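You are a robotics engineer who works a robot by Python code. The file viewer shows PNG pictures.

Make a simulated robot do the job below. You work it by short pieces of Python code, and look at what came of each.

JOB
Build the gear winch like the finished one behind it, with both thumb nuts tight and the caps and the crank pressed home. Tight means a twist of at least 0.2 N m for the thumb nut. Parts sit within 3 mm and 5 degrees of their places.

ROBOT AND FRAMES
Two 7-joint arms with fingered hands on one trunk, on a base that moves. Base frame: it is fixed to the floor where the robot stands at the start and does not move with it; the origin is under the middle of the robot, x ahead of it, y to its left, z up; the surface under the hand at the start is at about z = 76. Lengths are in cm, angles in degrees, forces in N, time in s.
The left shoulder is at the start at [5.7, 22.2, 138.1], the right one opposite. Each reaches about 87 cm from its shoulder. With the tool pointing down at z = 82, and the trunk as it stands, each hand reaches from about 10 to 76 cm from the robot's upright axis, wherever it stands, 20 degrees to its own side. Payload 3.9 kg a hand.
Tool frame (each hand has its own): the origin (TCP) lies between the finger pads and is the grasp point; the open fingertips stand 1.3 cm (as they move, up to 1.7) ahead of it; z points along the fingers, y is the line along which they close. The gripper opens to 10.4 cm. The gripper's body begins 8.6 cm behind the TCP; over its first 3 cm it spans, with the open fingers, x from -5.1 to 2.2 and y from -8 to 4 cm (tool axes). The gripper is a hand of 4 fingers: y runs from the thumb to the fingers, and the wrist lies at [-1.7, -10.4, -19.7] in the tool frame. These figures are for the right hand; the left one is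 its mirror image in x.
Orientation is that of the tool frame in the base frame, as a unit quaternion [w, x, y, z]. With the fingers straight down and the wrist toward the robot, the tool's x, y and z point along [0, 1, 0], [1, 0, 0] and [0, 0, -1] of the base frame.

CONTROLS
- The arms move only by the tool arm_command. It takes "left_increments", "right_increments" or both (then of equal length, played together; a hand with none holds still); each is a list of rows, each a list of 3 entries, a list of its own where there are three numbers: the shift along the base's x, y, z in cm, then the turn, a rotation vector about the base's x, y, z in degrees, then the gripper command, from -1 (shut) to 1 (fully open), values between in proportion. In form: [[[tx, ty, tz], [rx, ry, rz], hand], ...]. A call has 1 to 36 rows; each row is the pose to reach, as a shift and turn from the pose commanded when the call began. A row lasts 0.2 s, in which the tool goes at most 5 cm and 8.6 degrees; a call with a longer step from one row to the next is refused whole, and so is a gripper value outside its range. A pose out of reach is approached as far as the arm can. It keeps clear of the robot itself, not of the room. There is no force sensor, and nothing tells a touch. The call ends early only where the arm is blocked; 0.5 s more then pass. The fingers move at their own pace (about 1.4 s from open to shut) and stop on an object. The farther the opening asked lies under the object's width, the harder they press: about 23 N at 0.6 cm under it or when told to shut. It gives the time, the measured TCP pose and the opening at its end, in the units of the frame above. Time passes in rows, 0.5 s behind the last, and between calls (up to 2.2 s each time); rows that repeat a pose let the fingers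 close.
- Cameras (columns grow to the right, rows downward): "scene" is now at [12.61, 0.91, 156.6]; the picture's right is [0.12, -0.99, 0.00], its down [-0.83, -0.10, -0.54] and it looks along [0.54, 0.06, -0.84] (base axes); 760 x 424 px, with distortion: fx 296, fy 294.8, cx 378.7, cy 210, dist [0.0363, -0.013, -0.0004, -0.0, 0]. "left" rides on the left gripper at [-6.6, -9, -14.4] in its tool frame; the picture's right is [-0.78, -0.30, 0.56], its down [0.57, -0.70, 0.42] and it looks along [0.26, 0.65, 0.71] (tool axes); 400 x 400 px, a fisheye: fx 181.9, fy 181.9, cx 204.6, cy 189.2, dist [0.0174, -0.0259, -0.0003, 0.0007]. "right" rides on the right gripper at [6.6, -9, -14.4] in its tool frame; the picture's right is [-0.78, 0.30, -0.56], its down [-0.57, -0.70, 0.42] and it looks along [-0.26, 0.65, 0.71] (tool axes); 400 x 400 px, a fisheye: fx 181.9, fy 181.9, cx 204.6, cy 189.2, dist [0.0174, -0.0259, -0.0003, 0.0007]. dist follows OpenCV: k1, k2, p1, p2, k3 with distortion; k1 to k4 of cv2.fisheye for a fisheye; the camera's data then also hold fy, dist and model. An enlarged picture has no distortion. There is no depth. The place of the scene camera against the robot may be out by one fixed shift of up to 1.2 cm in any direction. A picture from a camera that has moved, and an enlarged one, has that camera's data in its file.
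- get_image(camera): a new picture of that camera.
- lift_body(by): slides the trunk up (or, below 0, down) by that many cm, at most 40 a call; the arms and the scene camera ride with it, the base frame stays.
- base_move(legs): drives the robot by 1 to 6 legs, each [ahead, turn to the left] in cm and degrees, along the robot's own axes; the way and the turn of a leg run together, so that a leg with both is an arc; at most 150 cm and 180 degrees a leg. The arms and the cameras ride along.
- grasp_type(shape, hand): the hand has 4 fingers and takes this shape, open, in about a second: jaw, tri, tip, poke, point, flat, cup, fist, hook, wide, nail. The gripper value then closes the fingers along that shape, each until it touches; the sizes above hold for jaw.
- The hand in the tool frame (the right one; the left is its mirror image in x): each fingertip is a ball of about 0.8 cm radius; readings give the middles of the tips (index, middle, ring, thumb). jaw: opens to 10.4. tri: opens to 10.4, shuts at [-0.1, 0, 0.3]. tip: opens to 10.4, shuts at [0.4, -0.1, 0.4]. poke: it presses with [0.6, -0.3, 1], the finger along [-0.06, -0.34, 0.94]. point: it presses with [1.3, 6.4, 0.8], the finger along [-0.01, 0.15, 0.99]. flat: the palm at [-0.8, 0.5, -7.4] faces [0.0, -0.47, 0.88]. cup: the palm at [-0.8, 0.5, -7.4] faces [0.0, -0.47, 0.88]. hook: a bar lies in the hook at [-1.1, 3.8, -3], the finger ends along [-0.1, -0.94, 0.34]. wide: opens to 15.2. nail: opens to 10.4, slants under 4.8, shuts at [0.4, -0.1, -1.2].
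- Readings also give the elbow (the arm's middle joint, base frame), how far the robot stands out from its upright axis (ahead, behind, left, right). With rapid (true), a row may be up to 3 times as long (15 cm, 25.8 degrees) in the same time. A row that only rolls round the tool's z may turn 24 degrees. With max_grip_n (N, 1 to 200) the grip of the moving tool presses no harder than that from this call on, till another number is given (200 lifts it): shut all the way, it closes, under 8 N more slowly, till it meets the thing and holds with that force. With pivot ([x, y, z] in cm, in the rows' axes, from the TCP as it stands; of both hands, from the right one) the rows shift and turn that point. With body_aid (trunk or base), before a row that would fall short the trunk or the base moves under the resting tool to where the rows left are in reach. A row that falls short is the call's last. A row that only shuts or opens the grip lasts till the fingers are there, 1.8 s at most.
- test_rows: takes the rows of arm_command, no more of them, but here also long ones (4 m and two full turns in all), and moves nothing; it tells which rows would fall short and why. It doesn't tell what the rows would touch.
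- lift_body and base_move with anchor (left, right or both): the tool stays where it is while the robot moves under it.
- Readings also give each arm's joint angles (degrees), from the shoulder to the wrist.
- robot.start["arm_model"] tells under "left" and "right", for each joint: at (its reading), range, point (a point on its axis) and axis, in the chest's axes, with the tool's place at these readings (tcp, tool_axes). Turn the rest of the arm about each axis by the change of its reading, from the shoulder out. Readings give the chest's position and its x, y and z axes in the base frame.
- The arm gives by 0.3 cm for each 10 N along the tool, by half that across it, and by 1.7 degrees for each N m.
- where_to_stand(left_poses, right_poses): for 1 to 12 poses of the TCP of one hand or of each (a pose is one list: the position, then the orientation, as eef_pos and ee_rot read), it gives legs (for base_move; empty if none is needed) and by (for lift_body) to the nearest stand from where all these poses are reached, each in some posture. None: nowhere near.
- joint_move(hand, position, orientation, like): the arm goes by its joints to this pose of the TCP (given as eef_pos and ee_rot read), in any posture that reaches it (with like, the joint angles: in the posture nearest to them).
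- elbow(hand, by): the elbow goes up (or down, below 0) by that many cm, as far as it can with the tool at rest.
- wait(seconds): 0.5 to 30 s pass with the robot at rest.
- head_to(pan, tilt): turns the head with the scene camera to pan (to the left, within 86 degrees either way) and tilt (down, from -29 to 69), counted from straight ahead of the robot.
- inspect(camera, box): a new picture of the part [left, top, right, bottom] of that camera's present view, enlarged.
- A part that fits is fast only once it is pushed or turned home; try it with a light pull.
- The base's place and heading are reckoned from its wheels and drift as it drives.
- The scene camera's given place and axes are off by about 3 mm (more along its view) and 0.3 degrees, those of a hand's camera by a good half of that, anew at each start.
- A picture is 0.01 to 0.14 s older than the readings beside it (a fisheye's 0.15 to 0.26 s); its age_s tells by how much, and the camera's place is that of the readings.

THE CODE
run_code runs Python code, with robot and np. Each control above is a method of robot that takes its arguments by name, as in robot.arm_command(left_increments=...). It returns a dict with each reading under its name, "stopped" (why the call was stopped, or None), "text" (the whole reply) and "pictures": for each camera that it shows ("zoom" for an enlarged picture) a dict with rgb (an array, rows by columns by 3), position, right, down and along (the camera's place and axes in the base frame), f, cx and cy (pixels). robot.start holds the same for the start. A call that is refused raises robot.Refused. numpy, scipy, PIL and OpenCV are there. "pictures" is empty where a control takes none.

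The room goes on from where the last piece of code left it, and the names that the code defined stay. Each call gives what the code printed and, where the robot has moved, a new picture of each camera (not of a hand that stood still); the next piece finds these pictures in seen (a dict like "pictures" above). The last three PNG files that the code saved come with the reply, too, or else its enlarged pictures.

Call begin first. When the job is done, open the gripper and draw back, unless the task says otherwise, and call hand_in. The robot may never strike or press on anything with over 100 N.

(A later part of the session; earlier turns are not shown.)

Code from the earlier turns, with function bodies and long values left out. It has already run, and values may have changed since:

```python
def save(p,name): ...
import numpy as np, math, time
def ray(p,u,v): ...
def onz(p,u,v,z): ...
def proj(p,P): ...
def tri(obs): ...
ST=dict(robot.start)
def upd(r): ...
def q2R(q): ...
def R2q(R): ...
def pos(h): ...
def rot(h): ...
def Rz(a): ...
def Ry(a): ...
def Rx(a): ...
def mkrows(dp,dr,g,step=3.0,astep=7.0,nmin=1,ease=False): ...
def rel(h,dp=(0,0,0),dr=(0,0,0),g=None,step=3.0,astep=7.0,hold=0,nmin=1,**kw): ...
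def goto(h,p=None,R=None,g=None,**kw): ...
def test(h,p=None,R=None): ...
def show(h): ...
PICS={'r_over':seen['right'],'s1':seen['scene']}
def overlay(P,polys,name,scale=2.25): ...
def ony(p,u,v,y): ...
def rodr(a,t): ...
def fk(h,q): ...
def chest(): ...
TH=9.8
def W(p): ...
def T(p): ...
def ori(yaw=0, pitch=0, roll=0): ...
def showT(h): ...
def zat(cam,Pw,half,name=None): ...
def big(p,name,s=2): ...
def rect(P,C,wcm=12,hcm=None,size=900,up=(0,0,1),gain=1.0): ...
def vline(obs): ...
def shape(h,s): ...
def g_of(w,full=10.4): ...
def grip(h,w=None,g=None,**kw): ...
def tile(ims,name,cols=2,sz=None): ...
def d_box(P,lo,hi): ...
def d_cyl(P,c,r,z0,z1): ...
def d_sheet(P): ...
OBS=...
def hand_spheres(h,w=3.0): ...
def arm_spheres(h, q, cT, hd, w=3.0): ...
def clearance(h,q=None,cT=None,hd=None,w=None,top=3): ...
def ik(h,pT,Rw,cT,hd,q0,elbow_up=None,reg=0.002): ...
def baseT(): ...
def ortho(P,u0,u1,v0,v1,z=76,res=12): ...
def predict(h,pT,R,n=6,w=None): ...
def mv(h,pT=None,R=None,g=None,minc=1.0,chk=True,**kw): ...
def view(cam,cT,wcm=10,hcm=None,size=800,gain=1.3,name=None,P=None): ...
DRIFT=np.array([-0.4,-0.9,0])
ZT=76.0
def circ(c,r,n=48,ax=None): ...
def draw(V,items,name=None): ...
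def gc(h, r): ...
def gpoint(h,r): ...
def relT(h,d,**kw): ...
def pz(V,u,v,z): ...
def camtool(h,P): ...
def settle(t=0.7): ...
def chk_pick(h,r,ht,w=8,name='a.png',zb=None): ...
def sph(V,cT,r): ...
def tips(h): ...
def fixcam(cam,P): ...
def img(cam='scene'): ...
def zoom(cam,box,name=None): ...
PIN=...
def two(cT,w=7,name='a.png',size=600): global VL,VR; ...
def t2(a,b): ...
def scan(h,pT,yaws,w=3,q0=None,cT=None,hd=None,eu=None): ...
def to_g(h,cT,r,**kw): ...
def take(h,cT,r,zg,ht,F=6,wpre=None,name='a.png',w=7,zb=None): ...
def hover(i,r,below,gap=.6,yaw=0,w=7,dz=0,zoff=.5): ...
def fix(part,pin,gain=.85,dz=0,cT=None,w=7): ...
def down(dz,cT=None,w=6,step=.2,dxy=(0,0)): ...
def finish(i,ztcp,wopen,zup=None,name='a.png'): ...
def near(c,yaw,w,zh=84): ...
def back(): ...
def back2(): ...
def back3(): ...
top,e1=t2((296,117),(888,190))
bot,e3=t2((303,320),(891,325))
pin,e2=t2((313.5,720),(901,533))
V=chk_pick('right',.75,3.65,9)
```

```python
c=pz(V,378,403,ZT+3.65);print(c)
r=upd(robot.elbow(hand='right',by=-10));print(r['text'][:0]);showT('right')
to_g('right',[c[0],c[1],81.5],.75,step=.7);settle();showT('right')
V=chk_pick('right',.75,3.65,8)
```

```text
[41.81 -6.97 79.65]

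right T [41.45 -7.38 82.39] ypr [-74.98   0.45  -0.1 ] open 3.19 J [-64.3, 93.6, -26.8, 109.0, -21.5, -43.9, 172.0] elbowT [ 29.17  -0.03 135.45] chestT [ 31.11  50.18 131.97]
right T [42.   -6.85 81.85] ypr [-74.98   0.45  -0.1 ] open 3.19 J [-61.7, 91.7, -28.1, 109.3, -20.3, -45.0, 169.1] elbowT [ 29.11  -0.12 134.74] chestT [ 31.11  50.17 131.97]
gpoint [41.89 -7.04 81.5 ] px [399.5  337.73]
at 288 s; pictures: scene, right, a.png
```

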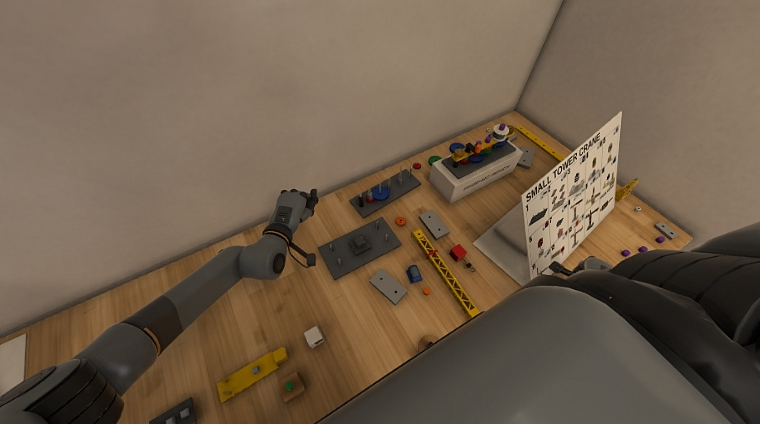

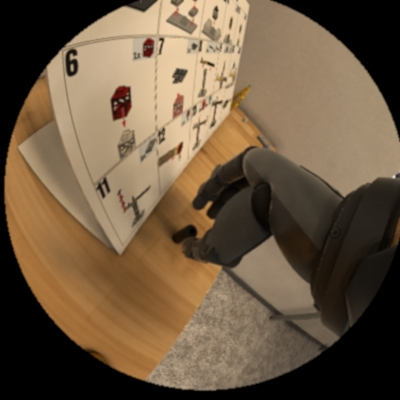

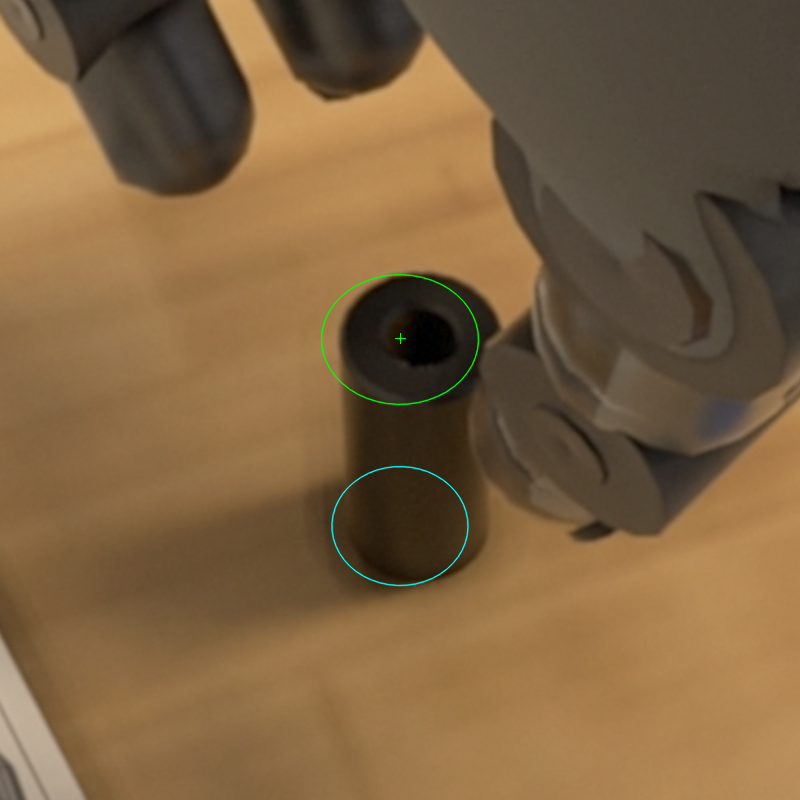

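```python
c=pz(V,421,338,ZT+3.65);print(c)
take('right',c,.75,ZT+2.8,3.65,6,2.2,w=8);showT('right');print(clearance('right'))
```

```text
[41.7  -6.96 79.65]
residual [-0.   -0.07  0.11]
gpoint [41.7  -6.89 78.69] px [399.5  330.47]
open 0.89 [[0.79, 1.08, 0.47], [-1.1, 1.13, 0.43], [-3.02, -0.69, -6.26], [0.03, -1.3, 0.16]]
gpoint [41.71 -6.89 78.69] px [399.5  330.51]
right T [41.82 -6.71 79.04] ypr [-74.98   0.45  -0.1 ] open 0.89 J [-55.3, 84.3, -32.1, 104.6, -21.1, -44.5, 163.9] elbowT [ 26.81   0.66 131.67] chestT [ 31.02  50.12 131.79]
[(3.3, 'sheet', 'hand0'), (8.2, 'stand', 'hand3'), (32.0, 'ped', 'hand18')]
at 293 s; pictures: scene, right, a.png
```

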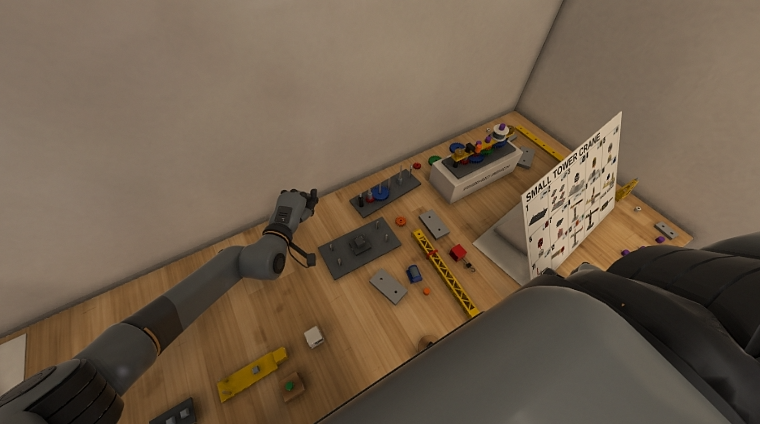

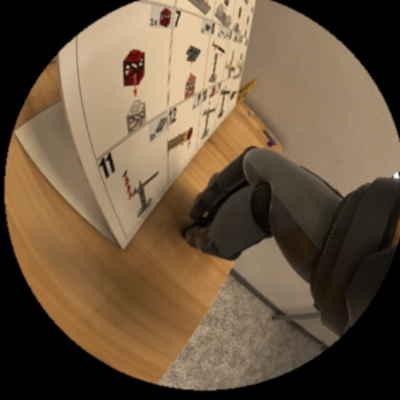

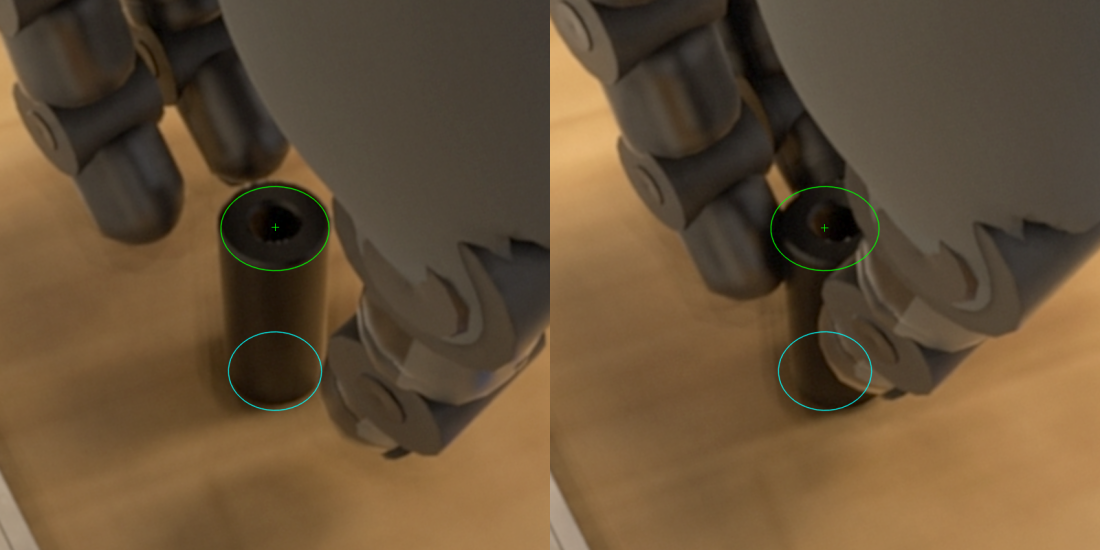

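```python
relT('right',[0,0,2],step=.7);mv('right',[41.5,-4,82.5]);mv('right',[43,7,84],ori(-80));mv('right',[54,16,87],ori(-70));mv('right',[66,22,91],ori(-40));mv('right',[84,22,94],ori(-10));mv('right',[90,8,93],ori(-10))
hover(5,.75,2.7,gap=.6,yaw=-10,w=8,zoff=0)
```

```text
right T [93.02  4.64 86.6 ] ypr [-9.8  -0.08 -0.08] open 0.73 J [25.7, 62.3, -49.5, 77.7, 41.3, -33.7, 45.2] elbowT [ 49.85   4.22 118.78] chestT [ 31.18  50.26 131.55]
[(4.7, 'ped', 'hand1'), (5.2, 'sheet', 'fore'), (6.6, 'model', 'hand11')]
cams [76.58 44.03 90.45] [ 85.24  12.5  101.22]
at 307 s; pictures: scene, right, a.png
```

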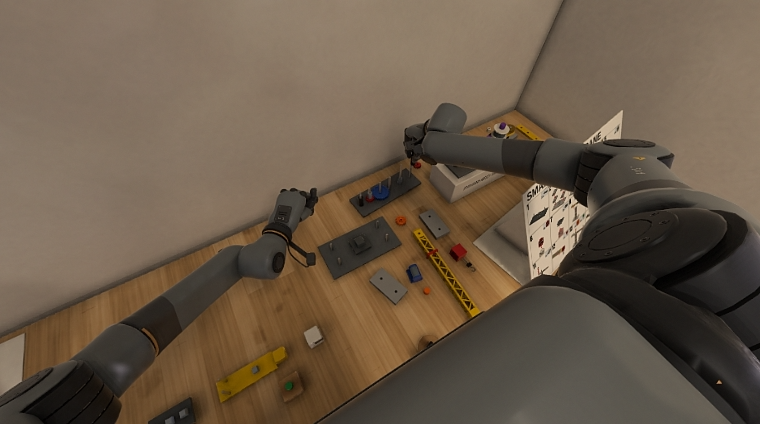

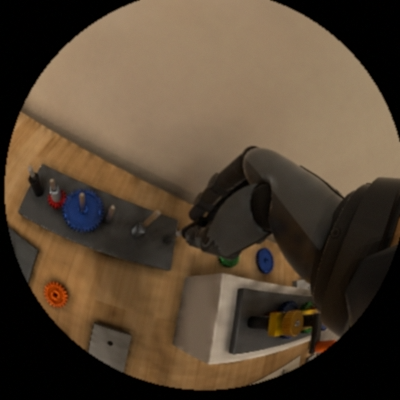

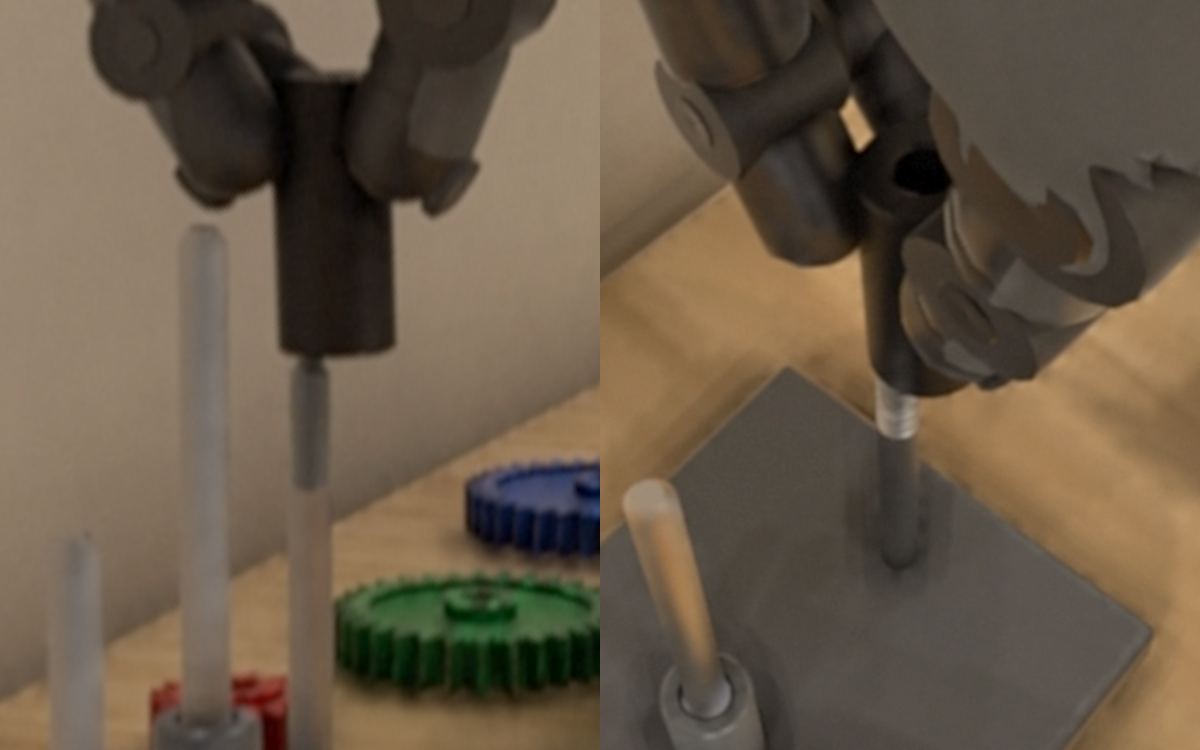

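```python
bot,e3=t2((338,347),(924,348));pin,e2=t2((310,486),(897,421));print(bot,e3,pin,e2)
relT('right',[0,0,.25])
fix(bot,pin,gain=.95,cT=PIN[5],w=7)
```

```text
[92.95  4.21 83.31] 0.14 [93.21  4.49 81.44] 0.12
offset [0.26 0.28 0.  ]
moved [0.26 0.45 0.09]
cams [76.58 44.03 90.45] [ 85.6   12.93 101.23]
at 309 s; pictures: scene, right, a.png
```

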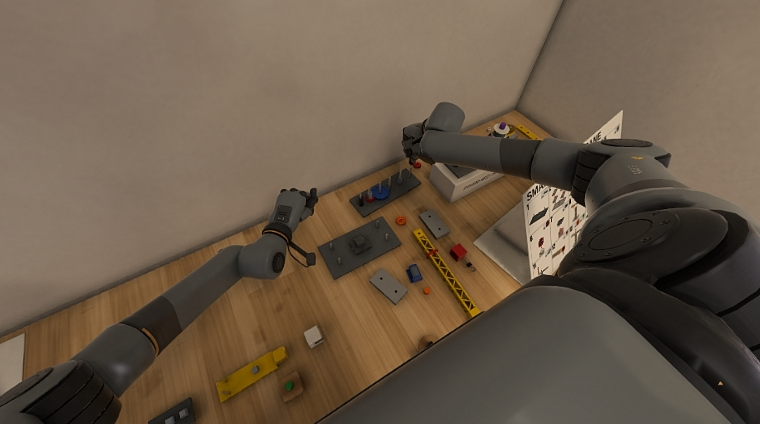

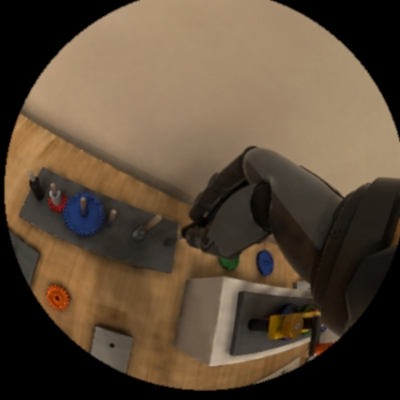

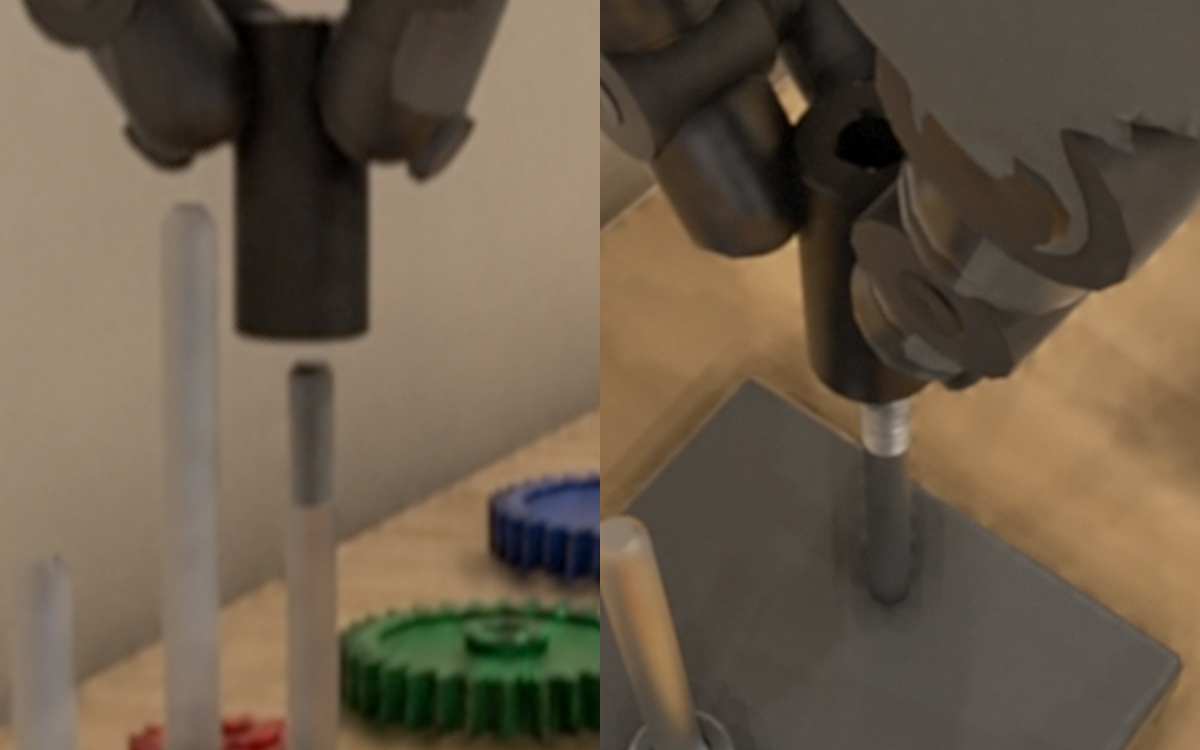

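```python
bot,e3=t2((303.5,329),(871,349));pin,e2=t2((311.5,503),(886,437));print(bot,e3,pin,e2)
fix(bot,pin,gain=.85,cT=PIN[5],w=7)
```

```text
[93.23  4.81 83.56] 0.17 [93.17  4.67 81.47] 0.15
offset [-0.07 -0.13  0.  ]
moved [-0.16 -0.2   0.02]
cams [76.58 44.03 90.45] [ 85.49  12.66 101.17]
at 310 s; pictures: scene, a.png
```

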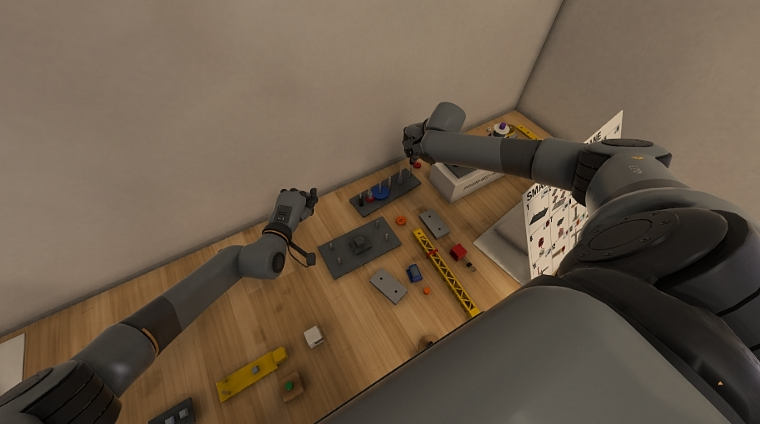

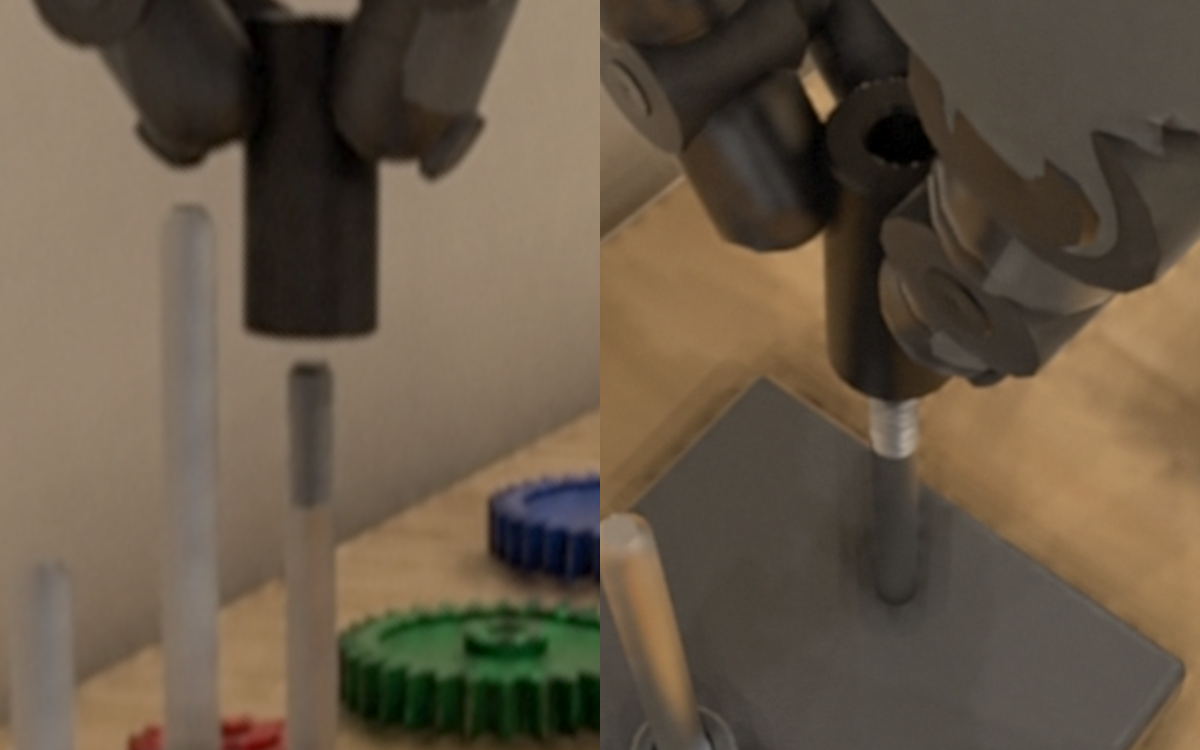

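```python
down(1.4,PIN[5],7)
```

```text
moved [ 0.   -0.16 -1.48] 0.56
cams [76.57 44.04 90.46] [85.36 12.67 99.84]
at 312 s; pictures: scene, right, a.png
```

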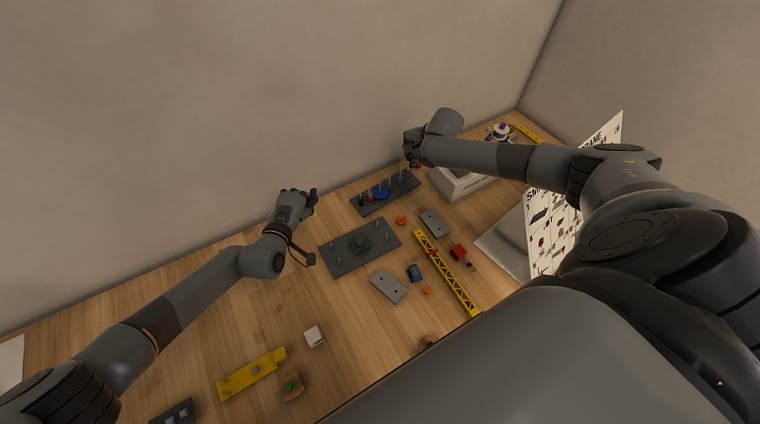

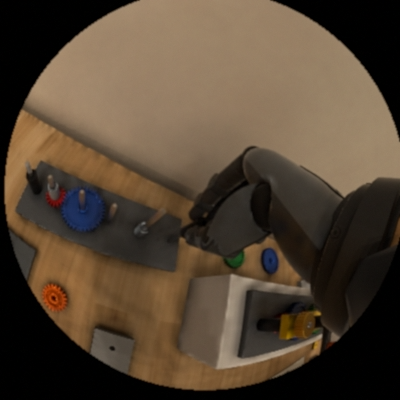

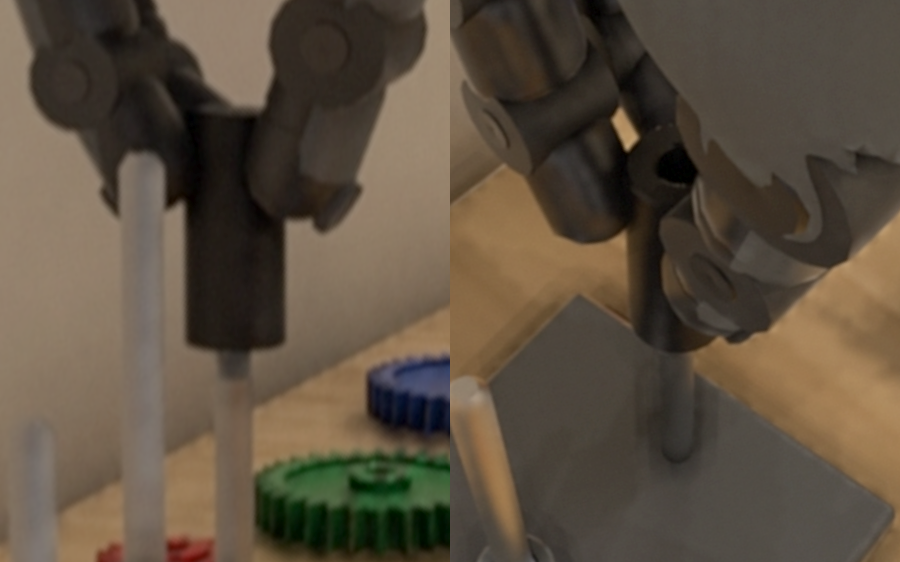

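```python
finish(5,81.3,2.6,zup=92,name='b.png')
mv('right',[90,-2,99],ori(-20));settle();showT('right');print(clearance('right'))
Pa=img('right');big(Pa,'a.png',2.25)
```

```text
pred ((2.3, 'ped', 'hand11'), 0.0)
[93.26  4.94 81.29] [(2.3, 'ped', 'hand11'), (3.1, 'sheet', 'fore'), (4.3, 'model', 'hand16')]
right T [90.04 -2.06 98.98] ypr [-19.78   0.13   0.34] open 2.52 J [22.3, 82.8, -42.2, 93.3, 52.7, -41.4, 51.9] elbowT [ 45.34  -0.17 128.33] chestT [ 31.22  50.23 131.79]
[(6.5, 'model', 'hand2'), (9.9, 'back', 'hand5'), (12.3, 'ped', 'hand1')]
at 321 s; pictures: scene, right, b.png, a.png
```

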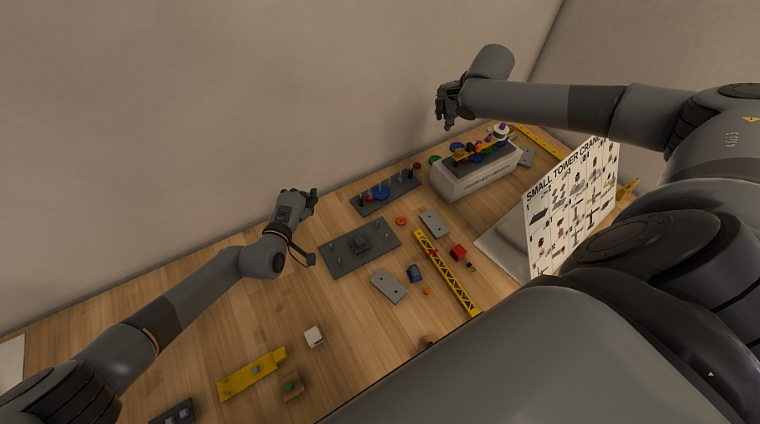

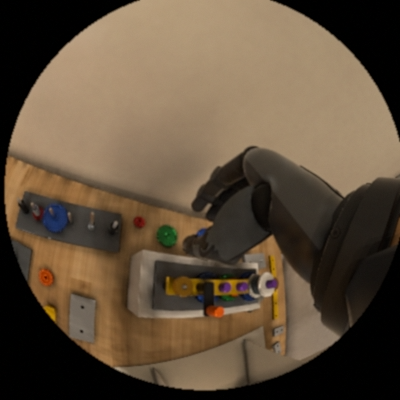

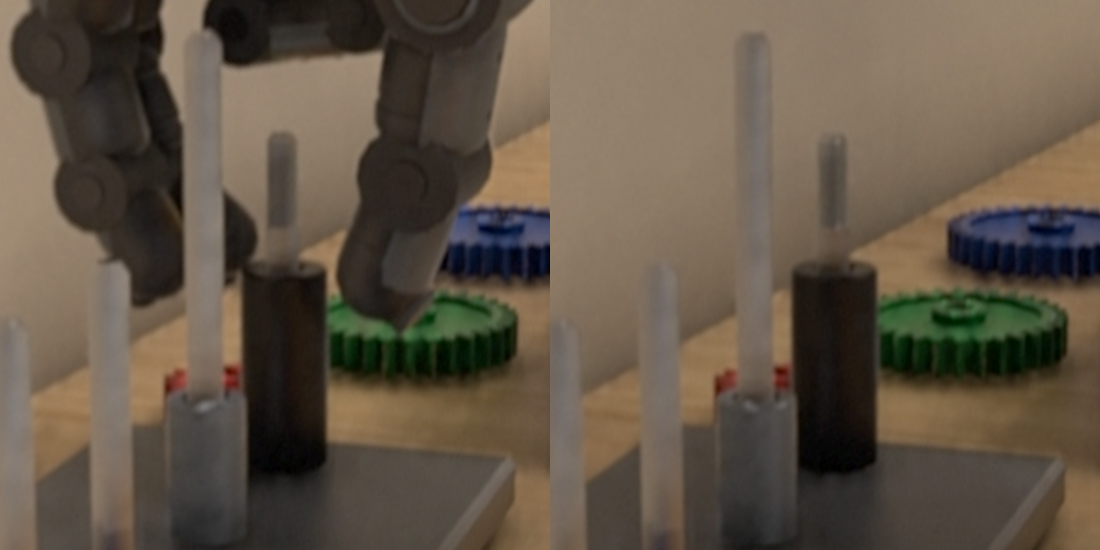

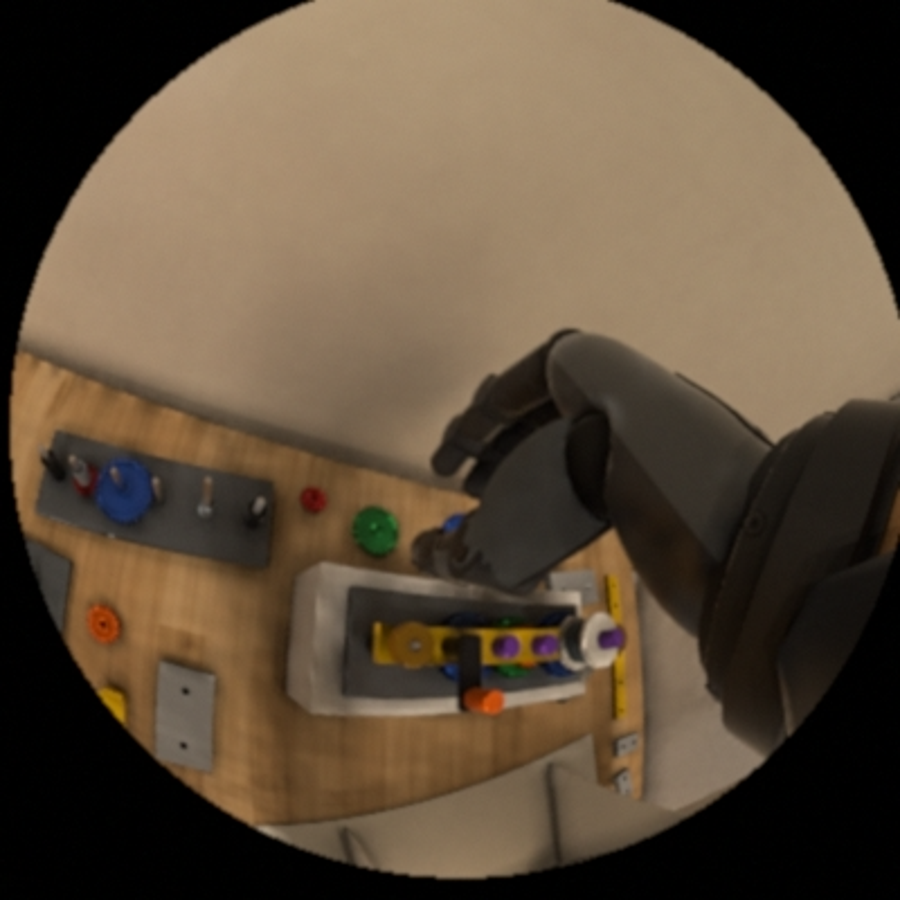

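```python
for n,(u,v,z) in dict(red=(314,499,77.2),green=(376,529,77.2),pedBL=(320,565,84.6),pedFL=(313,712,84.6),pedBLb=(296,580,76),pedFLb=(288,692,76),plateBR=(273,483,76.85),plateFR=(267,568,76.85),edge=(300,443,76),nut=(416,646,92),knob=(492,702,95)).items():
    print(n,pz(Pa,(u+.5)/2.25-.5,(v+.5)/2.25-.5,z))
A=view('left',[105,-55,100],30,30,500,gain=1.0);B=view('right',[105,-55,108],40,40,500,gain=1.0);C=view('scene',[105,-55,84],30,30,500,gain=1.0)
tile([draw(X,[(np.linspace([105,-56,70],[105,-56,130],5),(255,0,0))]) for X in(A,B,C)],'a.png',3)
```

```text
red [96.75 -0.61 77.2 ]
green [95.27 -7.17 77.2 ]
pedBL [89.29 -0.26 84.6 ]
pedFL [78.62 -0.61 84.6 ]
pedBLb [89.08 -0.29 76.  ]
pedFLb [78.74 -0.49 76.  ]
plateBR [97.33  3.48 76.85]
plateFR [89.47  2.6  76.85]
edge [102.56   1.64  76.  ]
nut [84.05 -4.43 92.  ]
knob [80.9  -7.52 95.  ]
at 321 s; pictures: a.png
```

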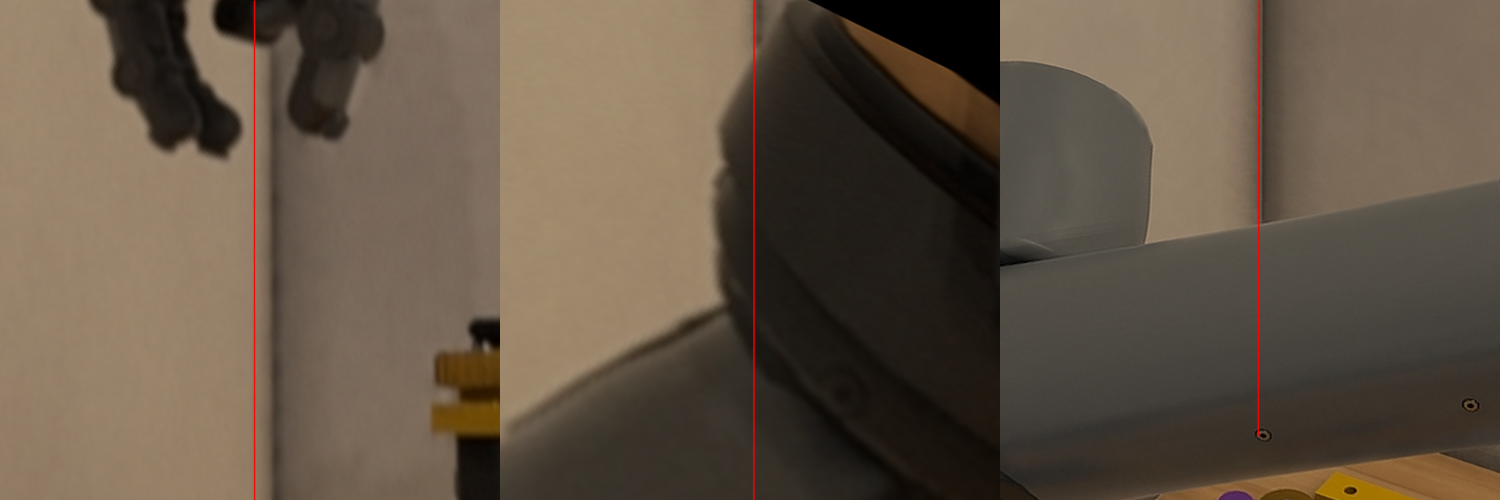

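```python
MS=np.array([-0.55,0.55,0])
OBS['back']=lambda P:103.9-P[:,0];OBS['rwall']=lambda P:P[:,1]+53.3
OBS['ped']=lambda P:np.minimum(d_box(P,[79.1,-27.3,76],[89.8,0.7,84.7]),d_box(P,[80.3,-24.6,84],[88.5,-1.3,85.7]))
OBS['model']=lambda P:(lambda P:np.minimum.reduce([d_box(P,[83.9,-25,85],[86.1,-2.6,90.5]),d_box(P,[84.2,-16,85],[85.8,-10,91.9]),d_cyl(P,[85,-4.1],1.4,85,92),d_cyl(P,[85,-23.4],1.4,85,92),d_box(P,[82,-22.2,85],[88,-8,89.5]),d_cyl(P,[85,-19.2],2.3,85,93.4),d_cyl(P,[85,-19.2],.9,85,94.7),d_box(P,[80.8,-8.2,90],[85.9,-6.5,92.7]),d_cyl(P,[81.7,-7.3],.8,92,95.2)]))(P-MS)
PINMAP=PIN-DRIFT
def d_pins(P): return np.minimum.reduce([d_cyl(P,p[:2],.3,76,p[2]) for p in PINMAP]+[d_cyl(P,PINMAP[i][:2],.8,76,80.6) for i in(0,5)])
OBS['pins']=d_pins
def scan(h,pT,yaws,w=3,q0=None,cT=None,hd=None,eu=None,top=3,drift=True):
    cT=T(ST['chest position'])-DRIFT if cT is None else np.array(cT,float);hd=ST['robot x, y, heading'][2]-TH if hd is None else hd
    for y in yaws:
        q,e=ik(h,np.array(pT)-(DRIFT if drift else 0),ori(y),cT,hd,ST[h+'_joint angles'] if q0 is None else q0,eu);print(y,round(e,2),np.round(q),clearance(h,q,cT,hd,w,top))
print('red');scan('right',[96.75,-.6,77.25],[-50,-35,-25,-15,0,15,30,60,90],3.6,top=4)
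print('green');scan('right',[95.3,-7.2,77.25],[-80,-60,-45,-30,60,90],5.8,top=4)
```

```text
red
-50 0.18 [  53.   31. -119.   20.   79.  -25.   88.] [(0.3, 'pins', 'hand13'), (2.2, 'back', 'hand5'), (2.6, 'ped', 'hand16'), (5.1, 'model', 'hand16')]
-35 0.03 [ 45.  34. -79.  21.  55. -21.  61.] [(0.9, 'pins', 'hand13'), (1.6, 'back', 'hand5'), (2.0, 'ped', 'hand14'), (3.4, 'model', 'hand17')]
-25 0.06 [ 47.  35. -84.  21.  74. -16.  40.] [(1.4, 'ped', 'hand14'), (1.4, 'pins', 'hand13'), (1.5, 'back', 'hand5'), (2.3, 'model', 'hand17')]
-15 0.48 [ 46.  36. -73.  21.  89. -17.   8.] [(0.8, 'ped', 'hand14'), (1.4, 'model', 'hand17'), (1.7, 'back', 'hand5'), (1.9, 'pins', 'hand13')]
0 1.62 [ 44.  37. -46.  21.  91. -26. -31.] [(0.1, 'ped', 'hand14'), (0.3, 'model', 'hand17'), (2.5, 'pins', 'hand12'), (2.6, 'back', 'hand5')]
15 3.15 [ 43.  37. -31.  21.  91. -35. -55.] [(-0.2, 'model', 'hand17'), (-0.2, 'ped', 'hand13'), (2.9, 'pins', 'hand12'), (3.4, 'back', 'hand6')]
30 4.91 [ 43.  38. -25.  21.  91. -44. -72.] [(-0.9, 'ped', 'hand13'), (-0.0, 'model', 'hand17'), (1.2, 'pins', 'hand0'), (4.2, 'back', 'hand9')]
60 8.6 [ 44.  39. -24.  21.  91. -59. -97.] [(-0.7, 'ped', 'hand12'), (-0.7, 'pins', 'hand1'), (1.4, 'model', 'hand17'), (6.4, 'back', 'hand9')]
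90 12.18 [  54.   43. -145.   16.   31.   65.   35.] [(-0.0, 'ped', 'hand12'), (0.2, 'pins', 'hand10'), (2.2, 'model', 'hand19'), (9.3, 'sheet', 'elbow')]
green
-80 3.39 [  54.   33. -123.   21.   87.  -39.  108.] [(-1.0, 'ped', 'hand10'), (1.1, 'model', 'hand9'), (3.7, 'back', 'hand19'), (3.9, 'pins', 'hand13')]
-60 1.91 [  53.   35. -127.   21.   88.  -25.   94.] [(0.3, 'ped', 'hand14'), (0.6, 'model', 'hand17'), (4.8, 'back', 'hand5'), (4.9, 'pins', 'hand13')]
-45 1.43 [  51.   37. -122.   21.   88.  -16.   77.] [(-0.8, 'model', 'hand17'), (-0.3, 'ped', 'hand13'), (3.6, 'back', 'hand5'), (5.6, 'pins', 'hand18')]
-30 1.59 [ 48.  39. -98.  21.  89. -12.  42.] [(-1.9, 'model', 'hand17'), (-1.2, 'ped', 'hand13'), (3.1, 'back', 'hand5'), (6.5, 'pins', 'hand18')]
60 10.89 [  50.   47. -145.   18.   47.   55.   48.] [(-1.9, 'model', 'hand14'), (-1.2, 'ped', 'hand12'), (1.7, 'pins', 'hand3'), (6.5, 'sheet', 'fore')]
90 14.09 [  52.   47. -145.   16.   31.   65.   32.] [(-2.1, 'model', 'hand14'), (-1.2, 'ped', 'hand12'), (3.3, 'pins', 'hand1'), (8.3, 'sheet', 'fore')]
at 321 s; pictures: none, as the robot has not moved
```

```python
QH=[40,70,-70,80,40,-35,70]
for cT,hd in(([36,16,131],0),([36,22,131],-10)):
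  print('=====',cT,hd)
  for n,p,ys,w in[('red',[97.15,.3,77.25],[-35,-25],3.6),('green',[95.7,-6.3,77.25],[-80,-70,-60],5.8),('blue',[96.9,-17.2,77.25],[-75,-65,-55],6.4),('white',[99.2,-34,77.25],[-70,-55,-40],2.4),('bridge',[84,-44.4,77.2],[-90],3.2),('pin1',[92,24.5,81],[0],2),('pin4',[92.8,13.8,81],[0],2),('pin6',[93.5,5.4,82],[-10],2),('orange',[81,17,77.25],[0,30],4)]:
    print(n);scan('right',p,ys,w,q0=QH,cT=cT,hd=hd,eu=-3,top=3,drift=False)
```

```text
===== [36, 16, 131] 0
red
-35 0.0 [  70.   29. -123.   74.   40.  -53.  136.] [(0.9, 'pins', 'hand13'), (1.6, 'back', 'hand5'), (2.0, 'ped', 'hand14')]
-25 0.0 [  69.   33. -122.   75.   31.  -48.  131.] [(1.4, 'pins', 'hand13'), (1.5, 'back', 'hand5'), (1.5, 'ped', 'hand14')]
green
-80 0.0 [  71.   24. -121.   63.   71.  -67.  152.] [(0.4, 'back', 'hand19'), (1.4, 'ped', 'hand9'), (3.3, 'model', 'hand15')]
-70 0.0 [  70.   28. -122.   69.   62.  -65.  149.] [(1.7, 'ped', 'hand11'), (2.5, 'back', 'hand19'), (2.7, 'model', 'hand17')]
-60 0.0 [  70.   32. -121.   74.   53.  -62.  146.] [(1.4, 'ped', 'hand14'), (1.5, 'model', 'hand17'), (3.4, 'back', 'hand5')]
blue
-75 0.0 [  66.   37. -119.   65.   61.  -60.  143.] [(0.2, 'back', 'hand19'), (2.8, 'model', 'hand17'), (2.8, 'ped', 'hand15')]
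-65 0.0 [  65.   41. -118.   69.   51.  -56.  140.] [(1.9, 'model', 'hand17'), (2.3, 'back', 'hand19'), (2.5, 'ped', 'hand16')]
-55 0.0 [  64.   45. -117.   72.   42.  -52.  136.] [(1.1, 'model', 'hand17'), (1.8, 'back', 'hand5'), (2.2, 'ped', 'hand16')]
white
-70 0.01 [  57.   40. -116.   40.   66.  -41.  117.] [(-1.0, 'back', 'hand19'), (4.5, 'model', 'fore'), (4.9, 'ped', 'hand16')]
-55 0.0 [  56.   47. -115.   48.   53.  -32.  115.] [(0.4, 'back', 'hand5'), (3.7, 'model', 'hand21'), (4.7, 'ped', 'hand16')]
-40 0.0 [  53.   51. -111.   50.   41.  -23.  109.] [(-0.1, 'back', 'hand5'), (3.6, 'model', 'hand21'), (4.9, 'ped', 'hand16')]
bridge
-90 0.0 [  46.   66. -103.   68.   52.  -50.  137.] [(2.4, 'sheet', 'fore'), (3.9, 'rwall', 'hand6'), (6.4, 'model', 'hand21')]
pin1
0 0.0 [  78.   10. -122.   74.   36.  -50.  122.] [(0.1, 'pins', 'hand2'), (7.0, 'back', 'hand6'), (14.8, 'sheet', 'elbow')]
pin4
0 0.0 [  73.   29. -119.   86.   23.  -48.  121.] [(0.2, 'pins', 'hand11'), (6.2, 'back', 'hand6'), (9.3, 'ped', 'hand11')]
pin6
-10 0.0 [  69.   41. -115.   92.   21.  -52.  121.] [(0.6, 'pins', 'hand0'), (3.0, 'ped', 'hand11'), (4.5, 'model', 'hand16')]
orange
0 0.0 [  74.   20. -130.   95.   17.  -60.  140.] [(5.9, 'pins', 'hand5'), (7.4, 'sheet', 'fore'), (11.2, 'ped', 'hand9')]
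30 0.0 [  69.   30. -127.   93.   -4.  -39.  120.] [(5.9, 'pins', 'hand6'), (7.1, 'sheet', 'hand22'), (9.9, 'model', 'fore')]
===== [36, 22, 131] -10
red
-35 0.0 [  72.   21. -125.   64.   42.  -46.  128.] [(0.9, 'pins', 'hand13'), (1.6, 'back', 'hand5'), (2.0, 'ped', 'hand14')]
-25 0.0 [  70.   25. -124.   66.   34.  -40.  124.] [(1.4, 'pins', 'hand13'), (1.5, 'back', 'hand5'), (1.5, 'ped', 'hand14')]
green
-80 0.01 [  70.   13. -123.   48.   73.  -63.  140.] [(0.4, 'back', 'hand19'), (1.4, 'ped', 'hand9'), (3.3, 'model', 'hand15')]
-70 0.0 [  71.   18. -124.   57.   65.  -59.  139.] [(1.7, 'ped', 'hand11'), (2.5, 'back', 'hand19'), (2.7, 'model', 'hand17')]
-60 0.0 [  71.   23. -124.   62.   56.  -55.  137.] [(1.4, 'ped', 'hand14'), (1.5, 'model', 'hand17'), (3.4, 'back', 'hand5')]
blue
-75 0.01 [  66.   23. -122.   44.   68.  -54.  129.] [(0.2, 'back', 'hand19'), (2.8, 'model', 'hand17'), (2.8, 'ped', 'hand15')]
-65 0.0 [  67.   28. -123.   52.   59.  -49.  128.] [(1.9, 'model', 'hand17'), (2.3, 'back', 'hand19'), (2.5, 'ped', 'hand16')]
-55 0.0 [  66.   32. -122.   57.   50.  -44.  126.] [(1.1, 'model', 'hand17'), (1.8, 'back', 'hand5'), (2.2, 'ped', 'hand16')]
white
-70 3.27 [  59.   24. -132.   21.   88.  -34.  102.] [(2.2, 'back', 'hand19'), (2.8, 'model', 'fore'), (3.5, 'ped', 'hand14')]
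-55 2.3 [  58.   26. -133.   21.   88.  -24.   91.] [(2.2, 'back', 'hand5'), (2.6, 'model', 'hand21'), (3.5, 'ped', 'hand14')]
-40 1.91 [  57.   28. -126.   21.   88.  -15.   72.] [(1.3, 'back', 'hand5'), (2.8, 'model', 'hand21'), (3.5, 'ped', 'hand14')]
bridge
-90 0.01 [  53.   45. -113.   39.   69.  -43.  118.] [(1.6, 'sheet', 'fore'), (3.9, 'rwall', 'hand6'), (6.4, 'model', 'hand21')]
pin1
0 0.0 [  78.    7. -123.   72.   34.  -45.  117.] [(0.1, 'pins', 'hand2'), (7.0, 'back', 'hand6'), (12.8, 'sheet', 'elbow')]
pin4
0 0.0 [  74.   24. -119.   81.   23.  -42.  114.] [(0.2, 'pins', 'hand11'), (6.2, 'back', 'hand6'), (9.3, 'ped', 'hand11')]
pin6
-10 0.0 [  71.   35. -115.   85.   22.  -45.  114.] [(0.6, 'pins', 'hand0'), (3.0, 'ped', 'hand11'), (4.5, 'model', 'hand16')]
orange
0 0.0 [  74.   20. -130.   93.   12.  -54.  134.] [(5.5, 'sheet', 'fore'), (5.9, 'pins', 'hand5'), (11.2, 'ped', 'hand9')]
30 0.0 [  69.   29. -125.   90.   -7.  -31.  113.] [(4.9, 'sheet', 'fore'), (5.9, 'pins', 'hand6'), (10.0, 'ped', 'hand16')]
at 321 s; pictures: none, as the robot has not moved
```

```python
del OBS['pins']
mv('right',[88,15,100],ori(-10));mv('right',[80,20,104],ori(0));showT('right')
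mv('left',[88,48,95],ori(-30,45));mv('left',[80,66,98],ori(-10,30));showT('left')
r=upd(robot.lift_body(by=10));showT('right');showT('left');print(ST['stands out'],baseT())
r=upd(robot.base_move(legs=[[-12,0],[0,90],[-35.5,0],[0,-89.5]]));print(baseT(),ST['stands out']);showT('right');showT('left')
r=upd(robot.head_to(pan=0,tilt=55))
```

```text
right T [ 80.14  19.78 104.14] ypr [ 0.02 -0.25 -0.06] open 2.52 J [12.9, 95.8, -36.6, 134.9, 40.2, -48.5, 67.9] elbowT [ 41.84  -1.07 133.61] chestT [ 31.21  50.09 131.68]
left T [80.21 65.69 98.08] ypr [-10.17  29.92  -0.49] open 0.0 J [-2.6, 60.0, -46.5, 124.7, -36.1, -42.5, 87.3] elbowT [ 39.37  96.58 115.44] chestT [ 31.08  50.23 131.77]
right T [ 79.97  19.78 114.07] ypr [-0.14 -0.48  0.04] open 2.52 J [14.1, 96.6, -38.0, 135.0, 40.4, -47.9, 68.5] elbowT [ 41.8   -0.94 144.04] chestT [ 31.09  50.3  141.51]
left T [ 80.28  65.59 107.94] ypr [-9.68 29.76 -0.45] open 0.0 J [-2.0, 60.2, -47.2, 125.1, -35.9, -43.7, 87.6] elbowT [ 39.58  96.41 125.22] chestT [ 31.09  50.3  141.51]
[55.3, 24.4, 54.0, 58.3] [31.45 50.23 -0.8 ]
[19.06 15.93 -1.  ] [55.4, 23.6, 54.0, 58.2]
right T [ 67.51 -14.9  114.2 ] ypr [-0.31 -0.07  0.09] open 2.52 J [13.8, 96.8, -37.8, 135.0, 40.4, -47.3, 68.3] elbowT [ 29.36 -35.24 144.02] chestT [ 18.86  16.   141.58]
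left T [ 68.24  30.89 108.1 ] ypr [-10.2   29.84  -0.4 ] open 0.0 J [-2.0, 60.1, -47.1, 125.1, -35.7, -43.7, 87.3] elbowT [ 28.    61.81 125.22] chestT [ 18.86  16.   141.58]
at 342 s; pictures: scene, right, left
```

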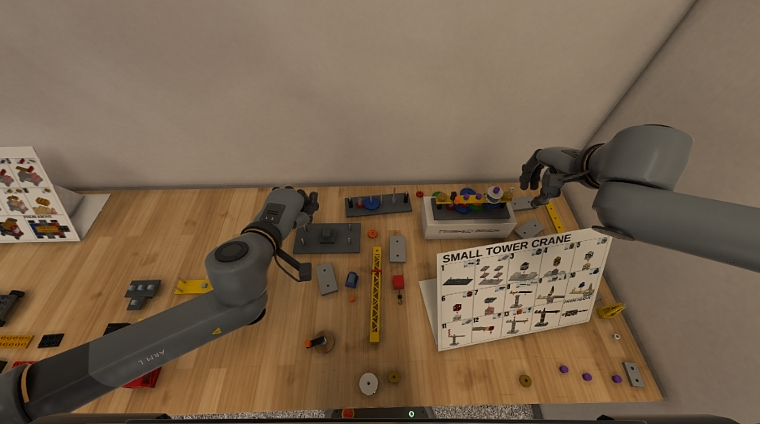

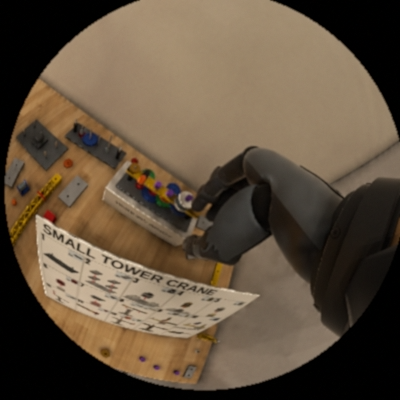

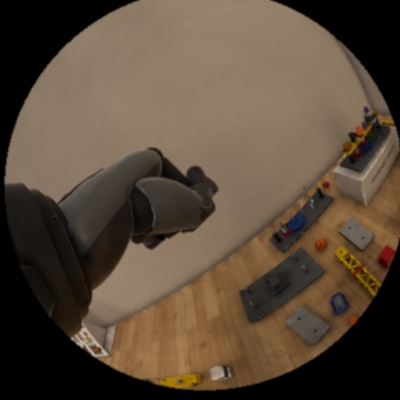

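```python
P=img();PICS['s8']=P
print([pz(P,*p,76) for p in[(20,409),(200,407),(500,404),(662,400)]])
r=upd(robot.base_move(legs=[[16.5,1.0]]));print(baseT(),ST['stands out']);showT('right');showT('left')
settle();P=img();PICS['s9']=P
a=ortho(PICS['s6'],55,105,-55,35,76.5,6);b=ortho(P,55,105,-55,35,76.5,6)
tile([a,b,(a//2+b//2)],'a.png',1)
```

```text
[array([35.69, 99.41, 76.  ]), array([35.16, 57.56, 76.  ]), array([ 34.15, -13.08,  76.  ]), array([ 34.46, -51.45,  76.  ])]
[34.77 15.54 -0.2 ] [55.6, 24.0, 54.0, 58.3]
right T [ 84.45 -14.45 114.01] ypr [ 0.5  -0.4   0.12] open 2.52 J [13.8, 96.8, -37.8, 135.0, 40.4, -47.3, 68.3] elbowT [ 45.85 -35.15 143.91] chestT [ 35.35  15.62 141.54]
left T [ 84.46  31.39 107.97] ypr [-9.43 29.66 -0.43] open 0.0 J [-2.0, 60.1, -47.1, 125.1, -35.7, -43.7, 87.3] elbowT [ 43.54  62.21 125.14] chestT [ 35.35  15.62 141.54]
at 344 s; pictures: scene, right, left, a.png
```

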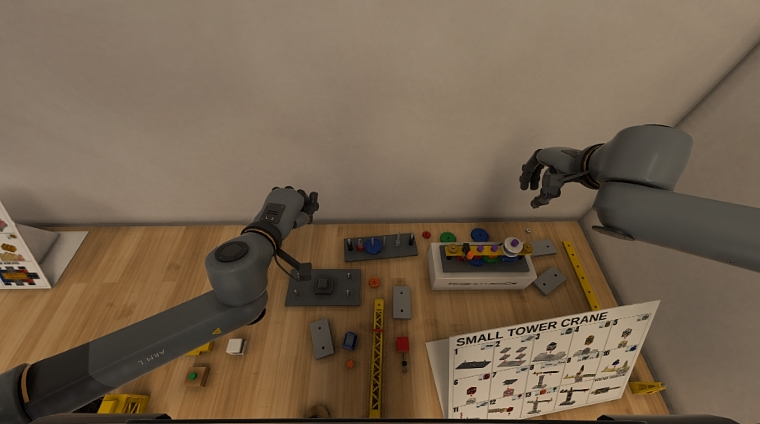

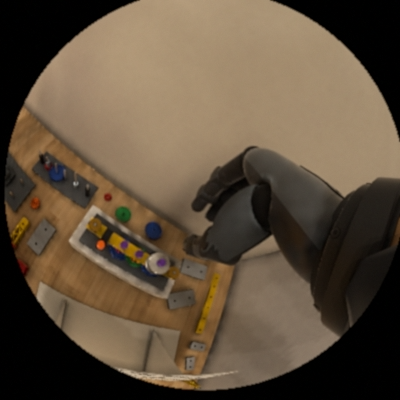

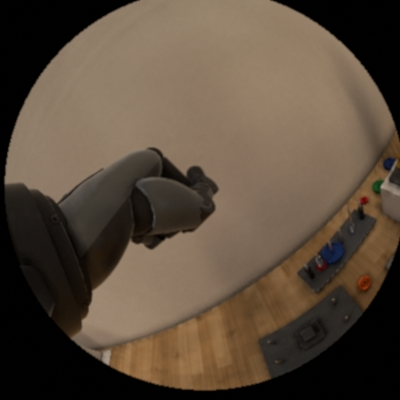

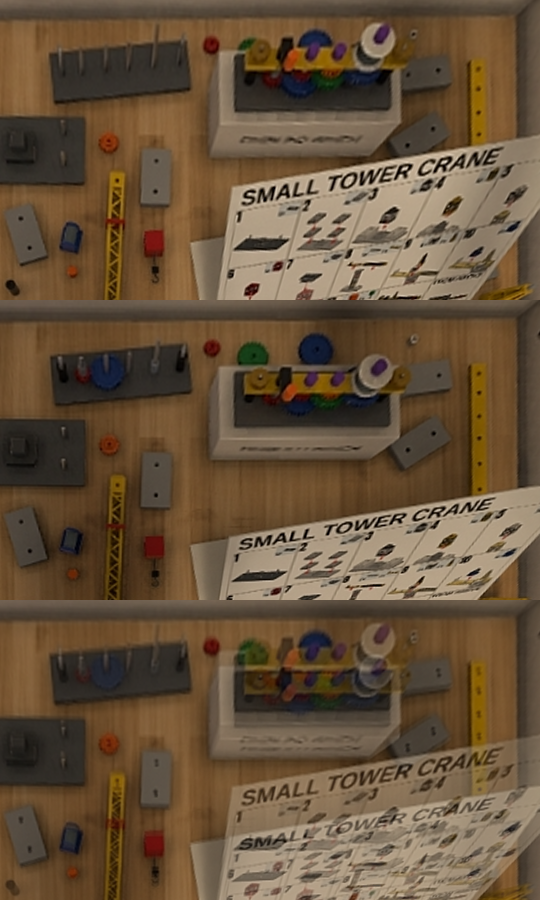

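```python
DRIFT=np.array([-.5,-.3,0])
mv('right',[90,-18,110],ori(0));settle();showT('right')
V=view('right',[92,-6,79],40,30,1100,gain=1.2)
def boxl(lo,hi,z): return np.array([[lo[0],lo[1],z],[hi[0],lo[1],z],[hi[0],hi[1],z],[lo[0],hi[1],z],[lo[0],lo[1],z]])
draw(V,[(boxl([79.1,-27.3],[89.8,.7],84.6)+DRIFT,(255,0,0)),(circ(np.array([85,-19.2,93.2])+MS+DRIFT,2.2),(0,255,0)),(circ(np.array([85,-4.1,91.8])+MS+DRIFT,1.3),(0,255,0))]+[(p+DRIFT,(0,255,255)) for p in PINMAP],'a.png')
```

```text
right T [ 89.91 -17.93 110.32] ypr [0.02 0.26 0.22] open 2.52 J [19.5, 84.4, -42.5, 119.3, 41.5, -46.2, 57.4] elbowT [ 48.88 -34.58 138.32] chestT [ 35.08  15.75 141.51]
at 346 s; pictures: scene, right, a.png
```

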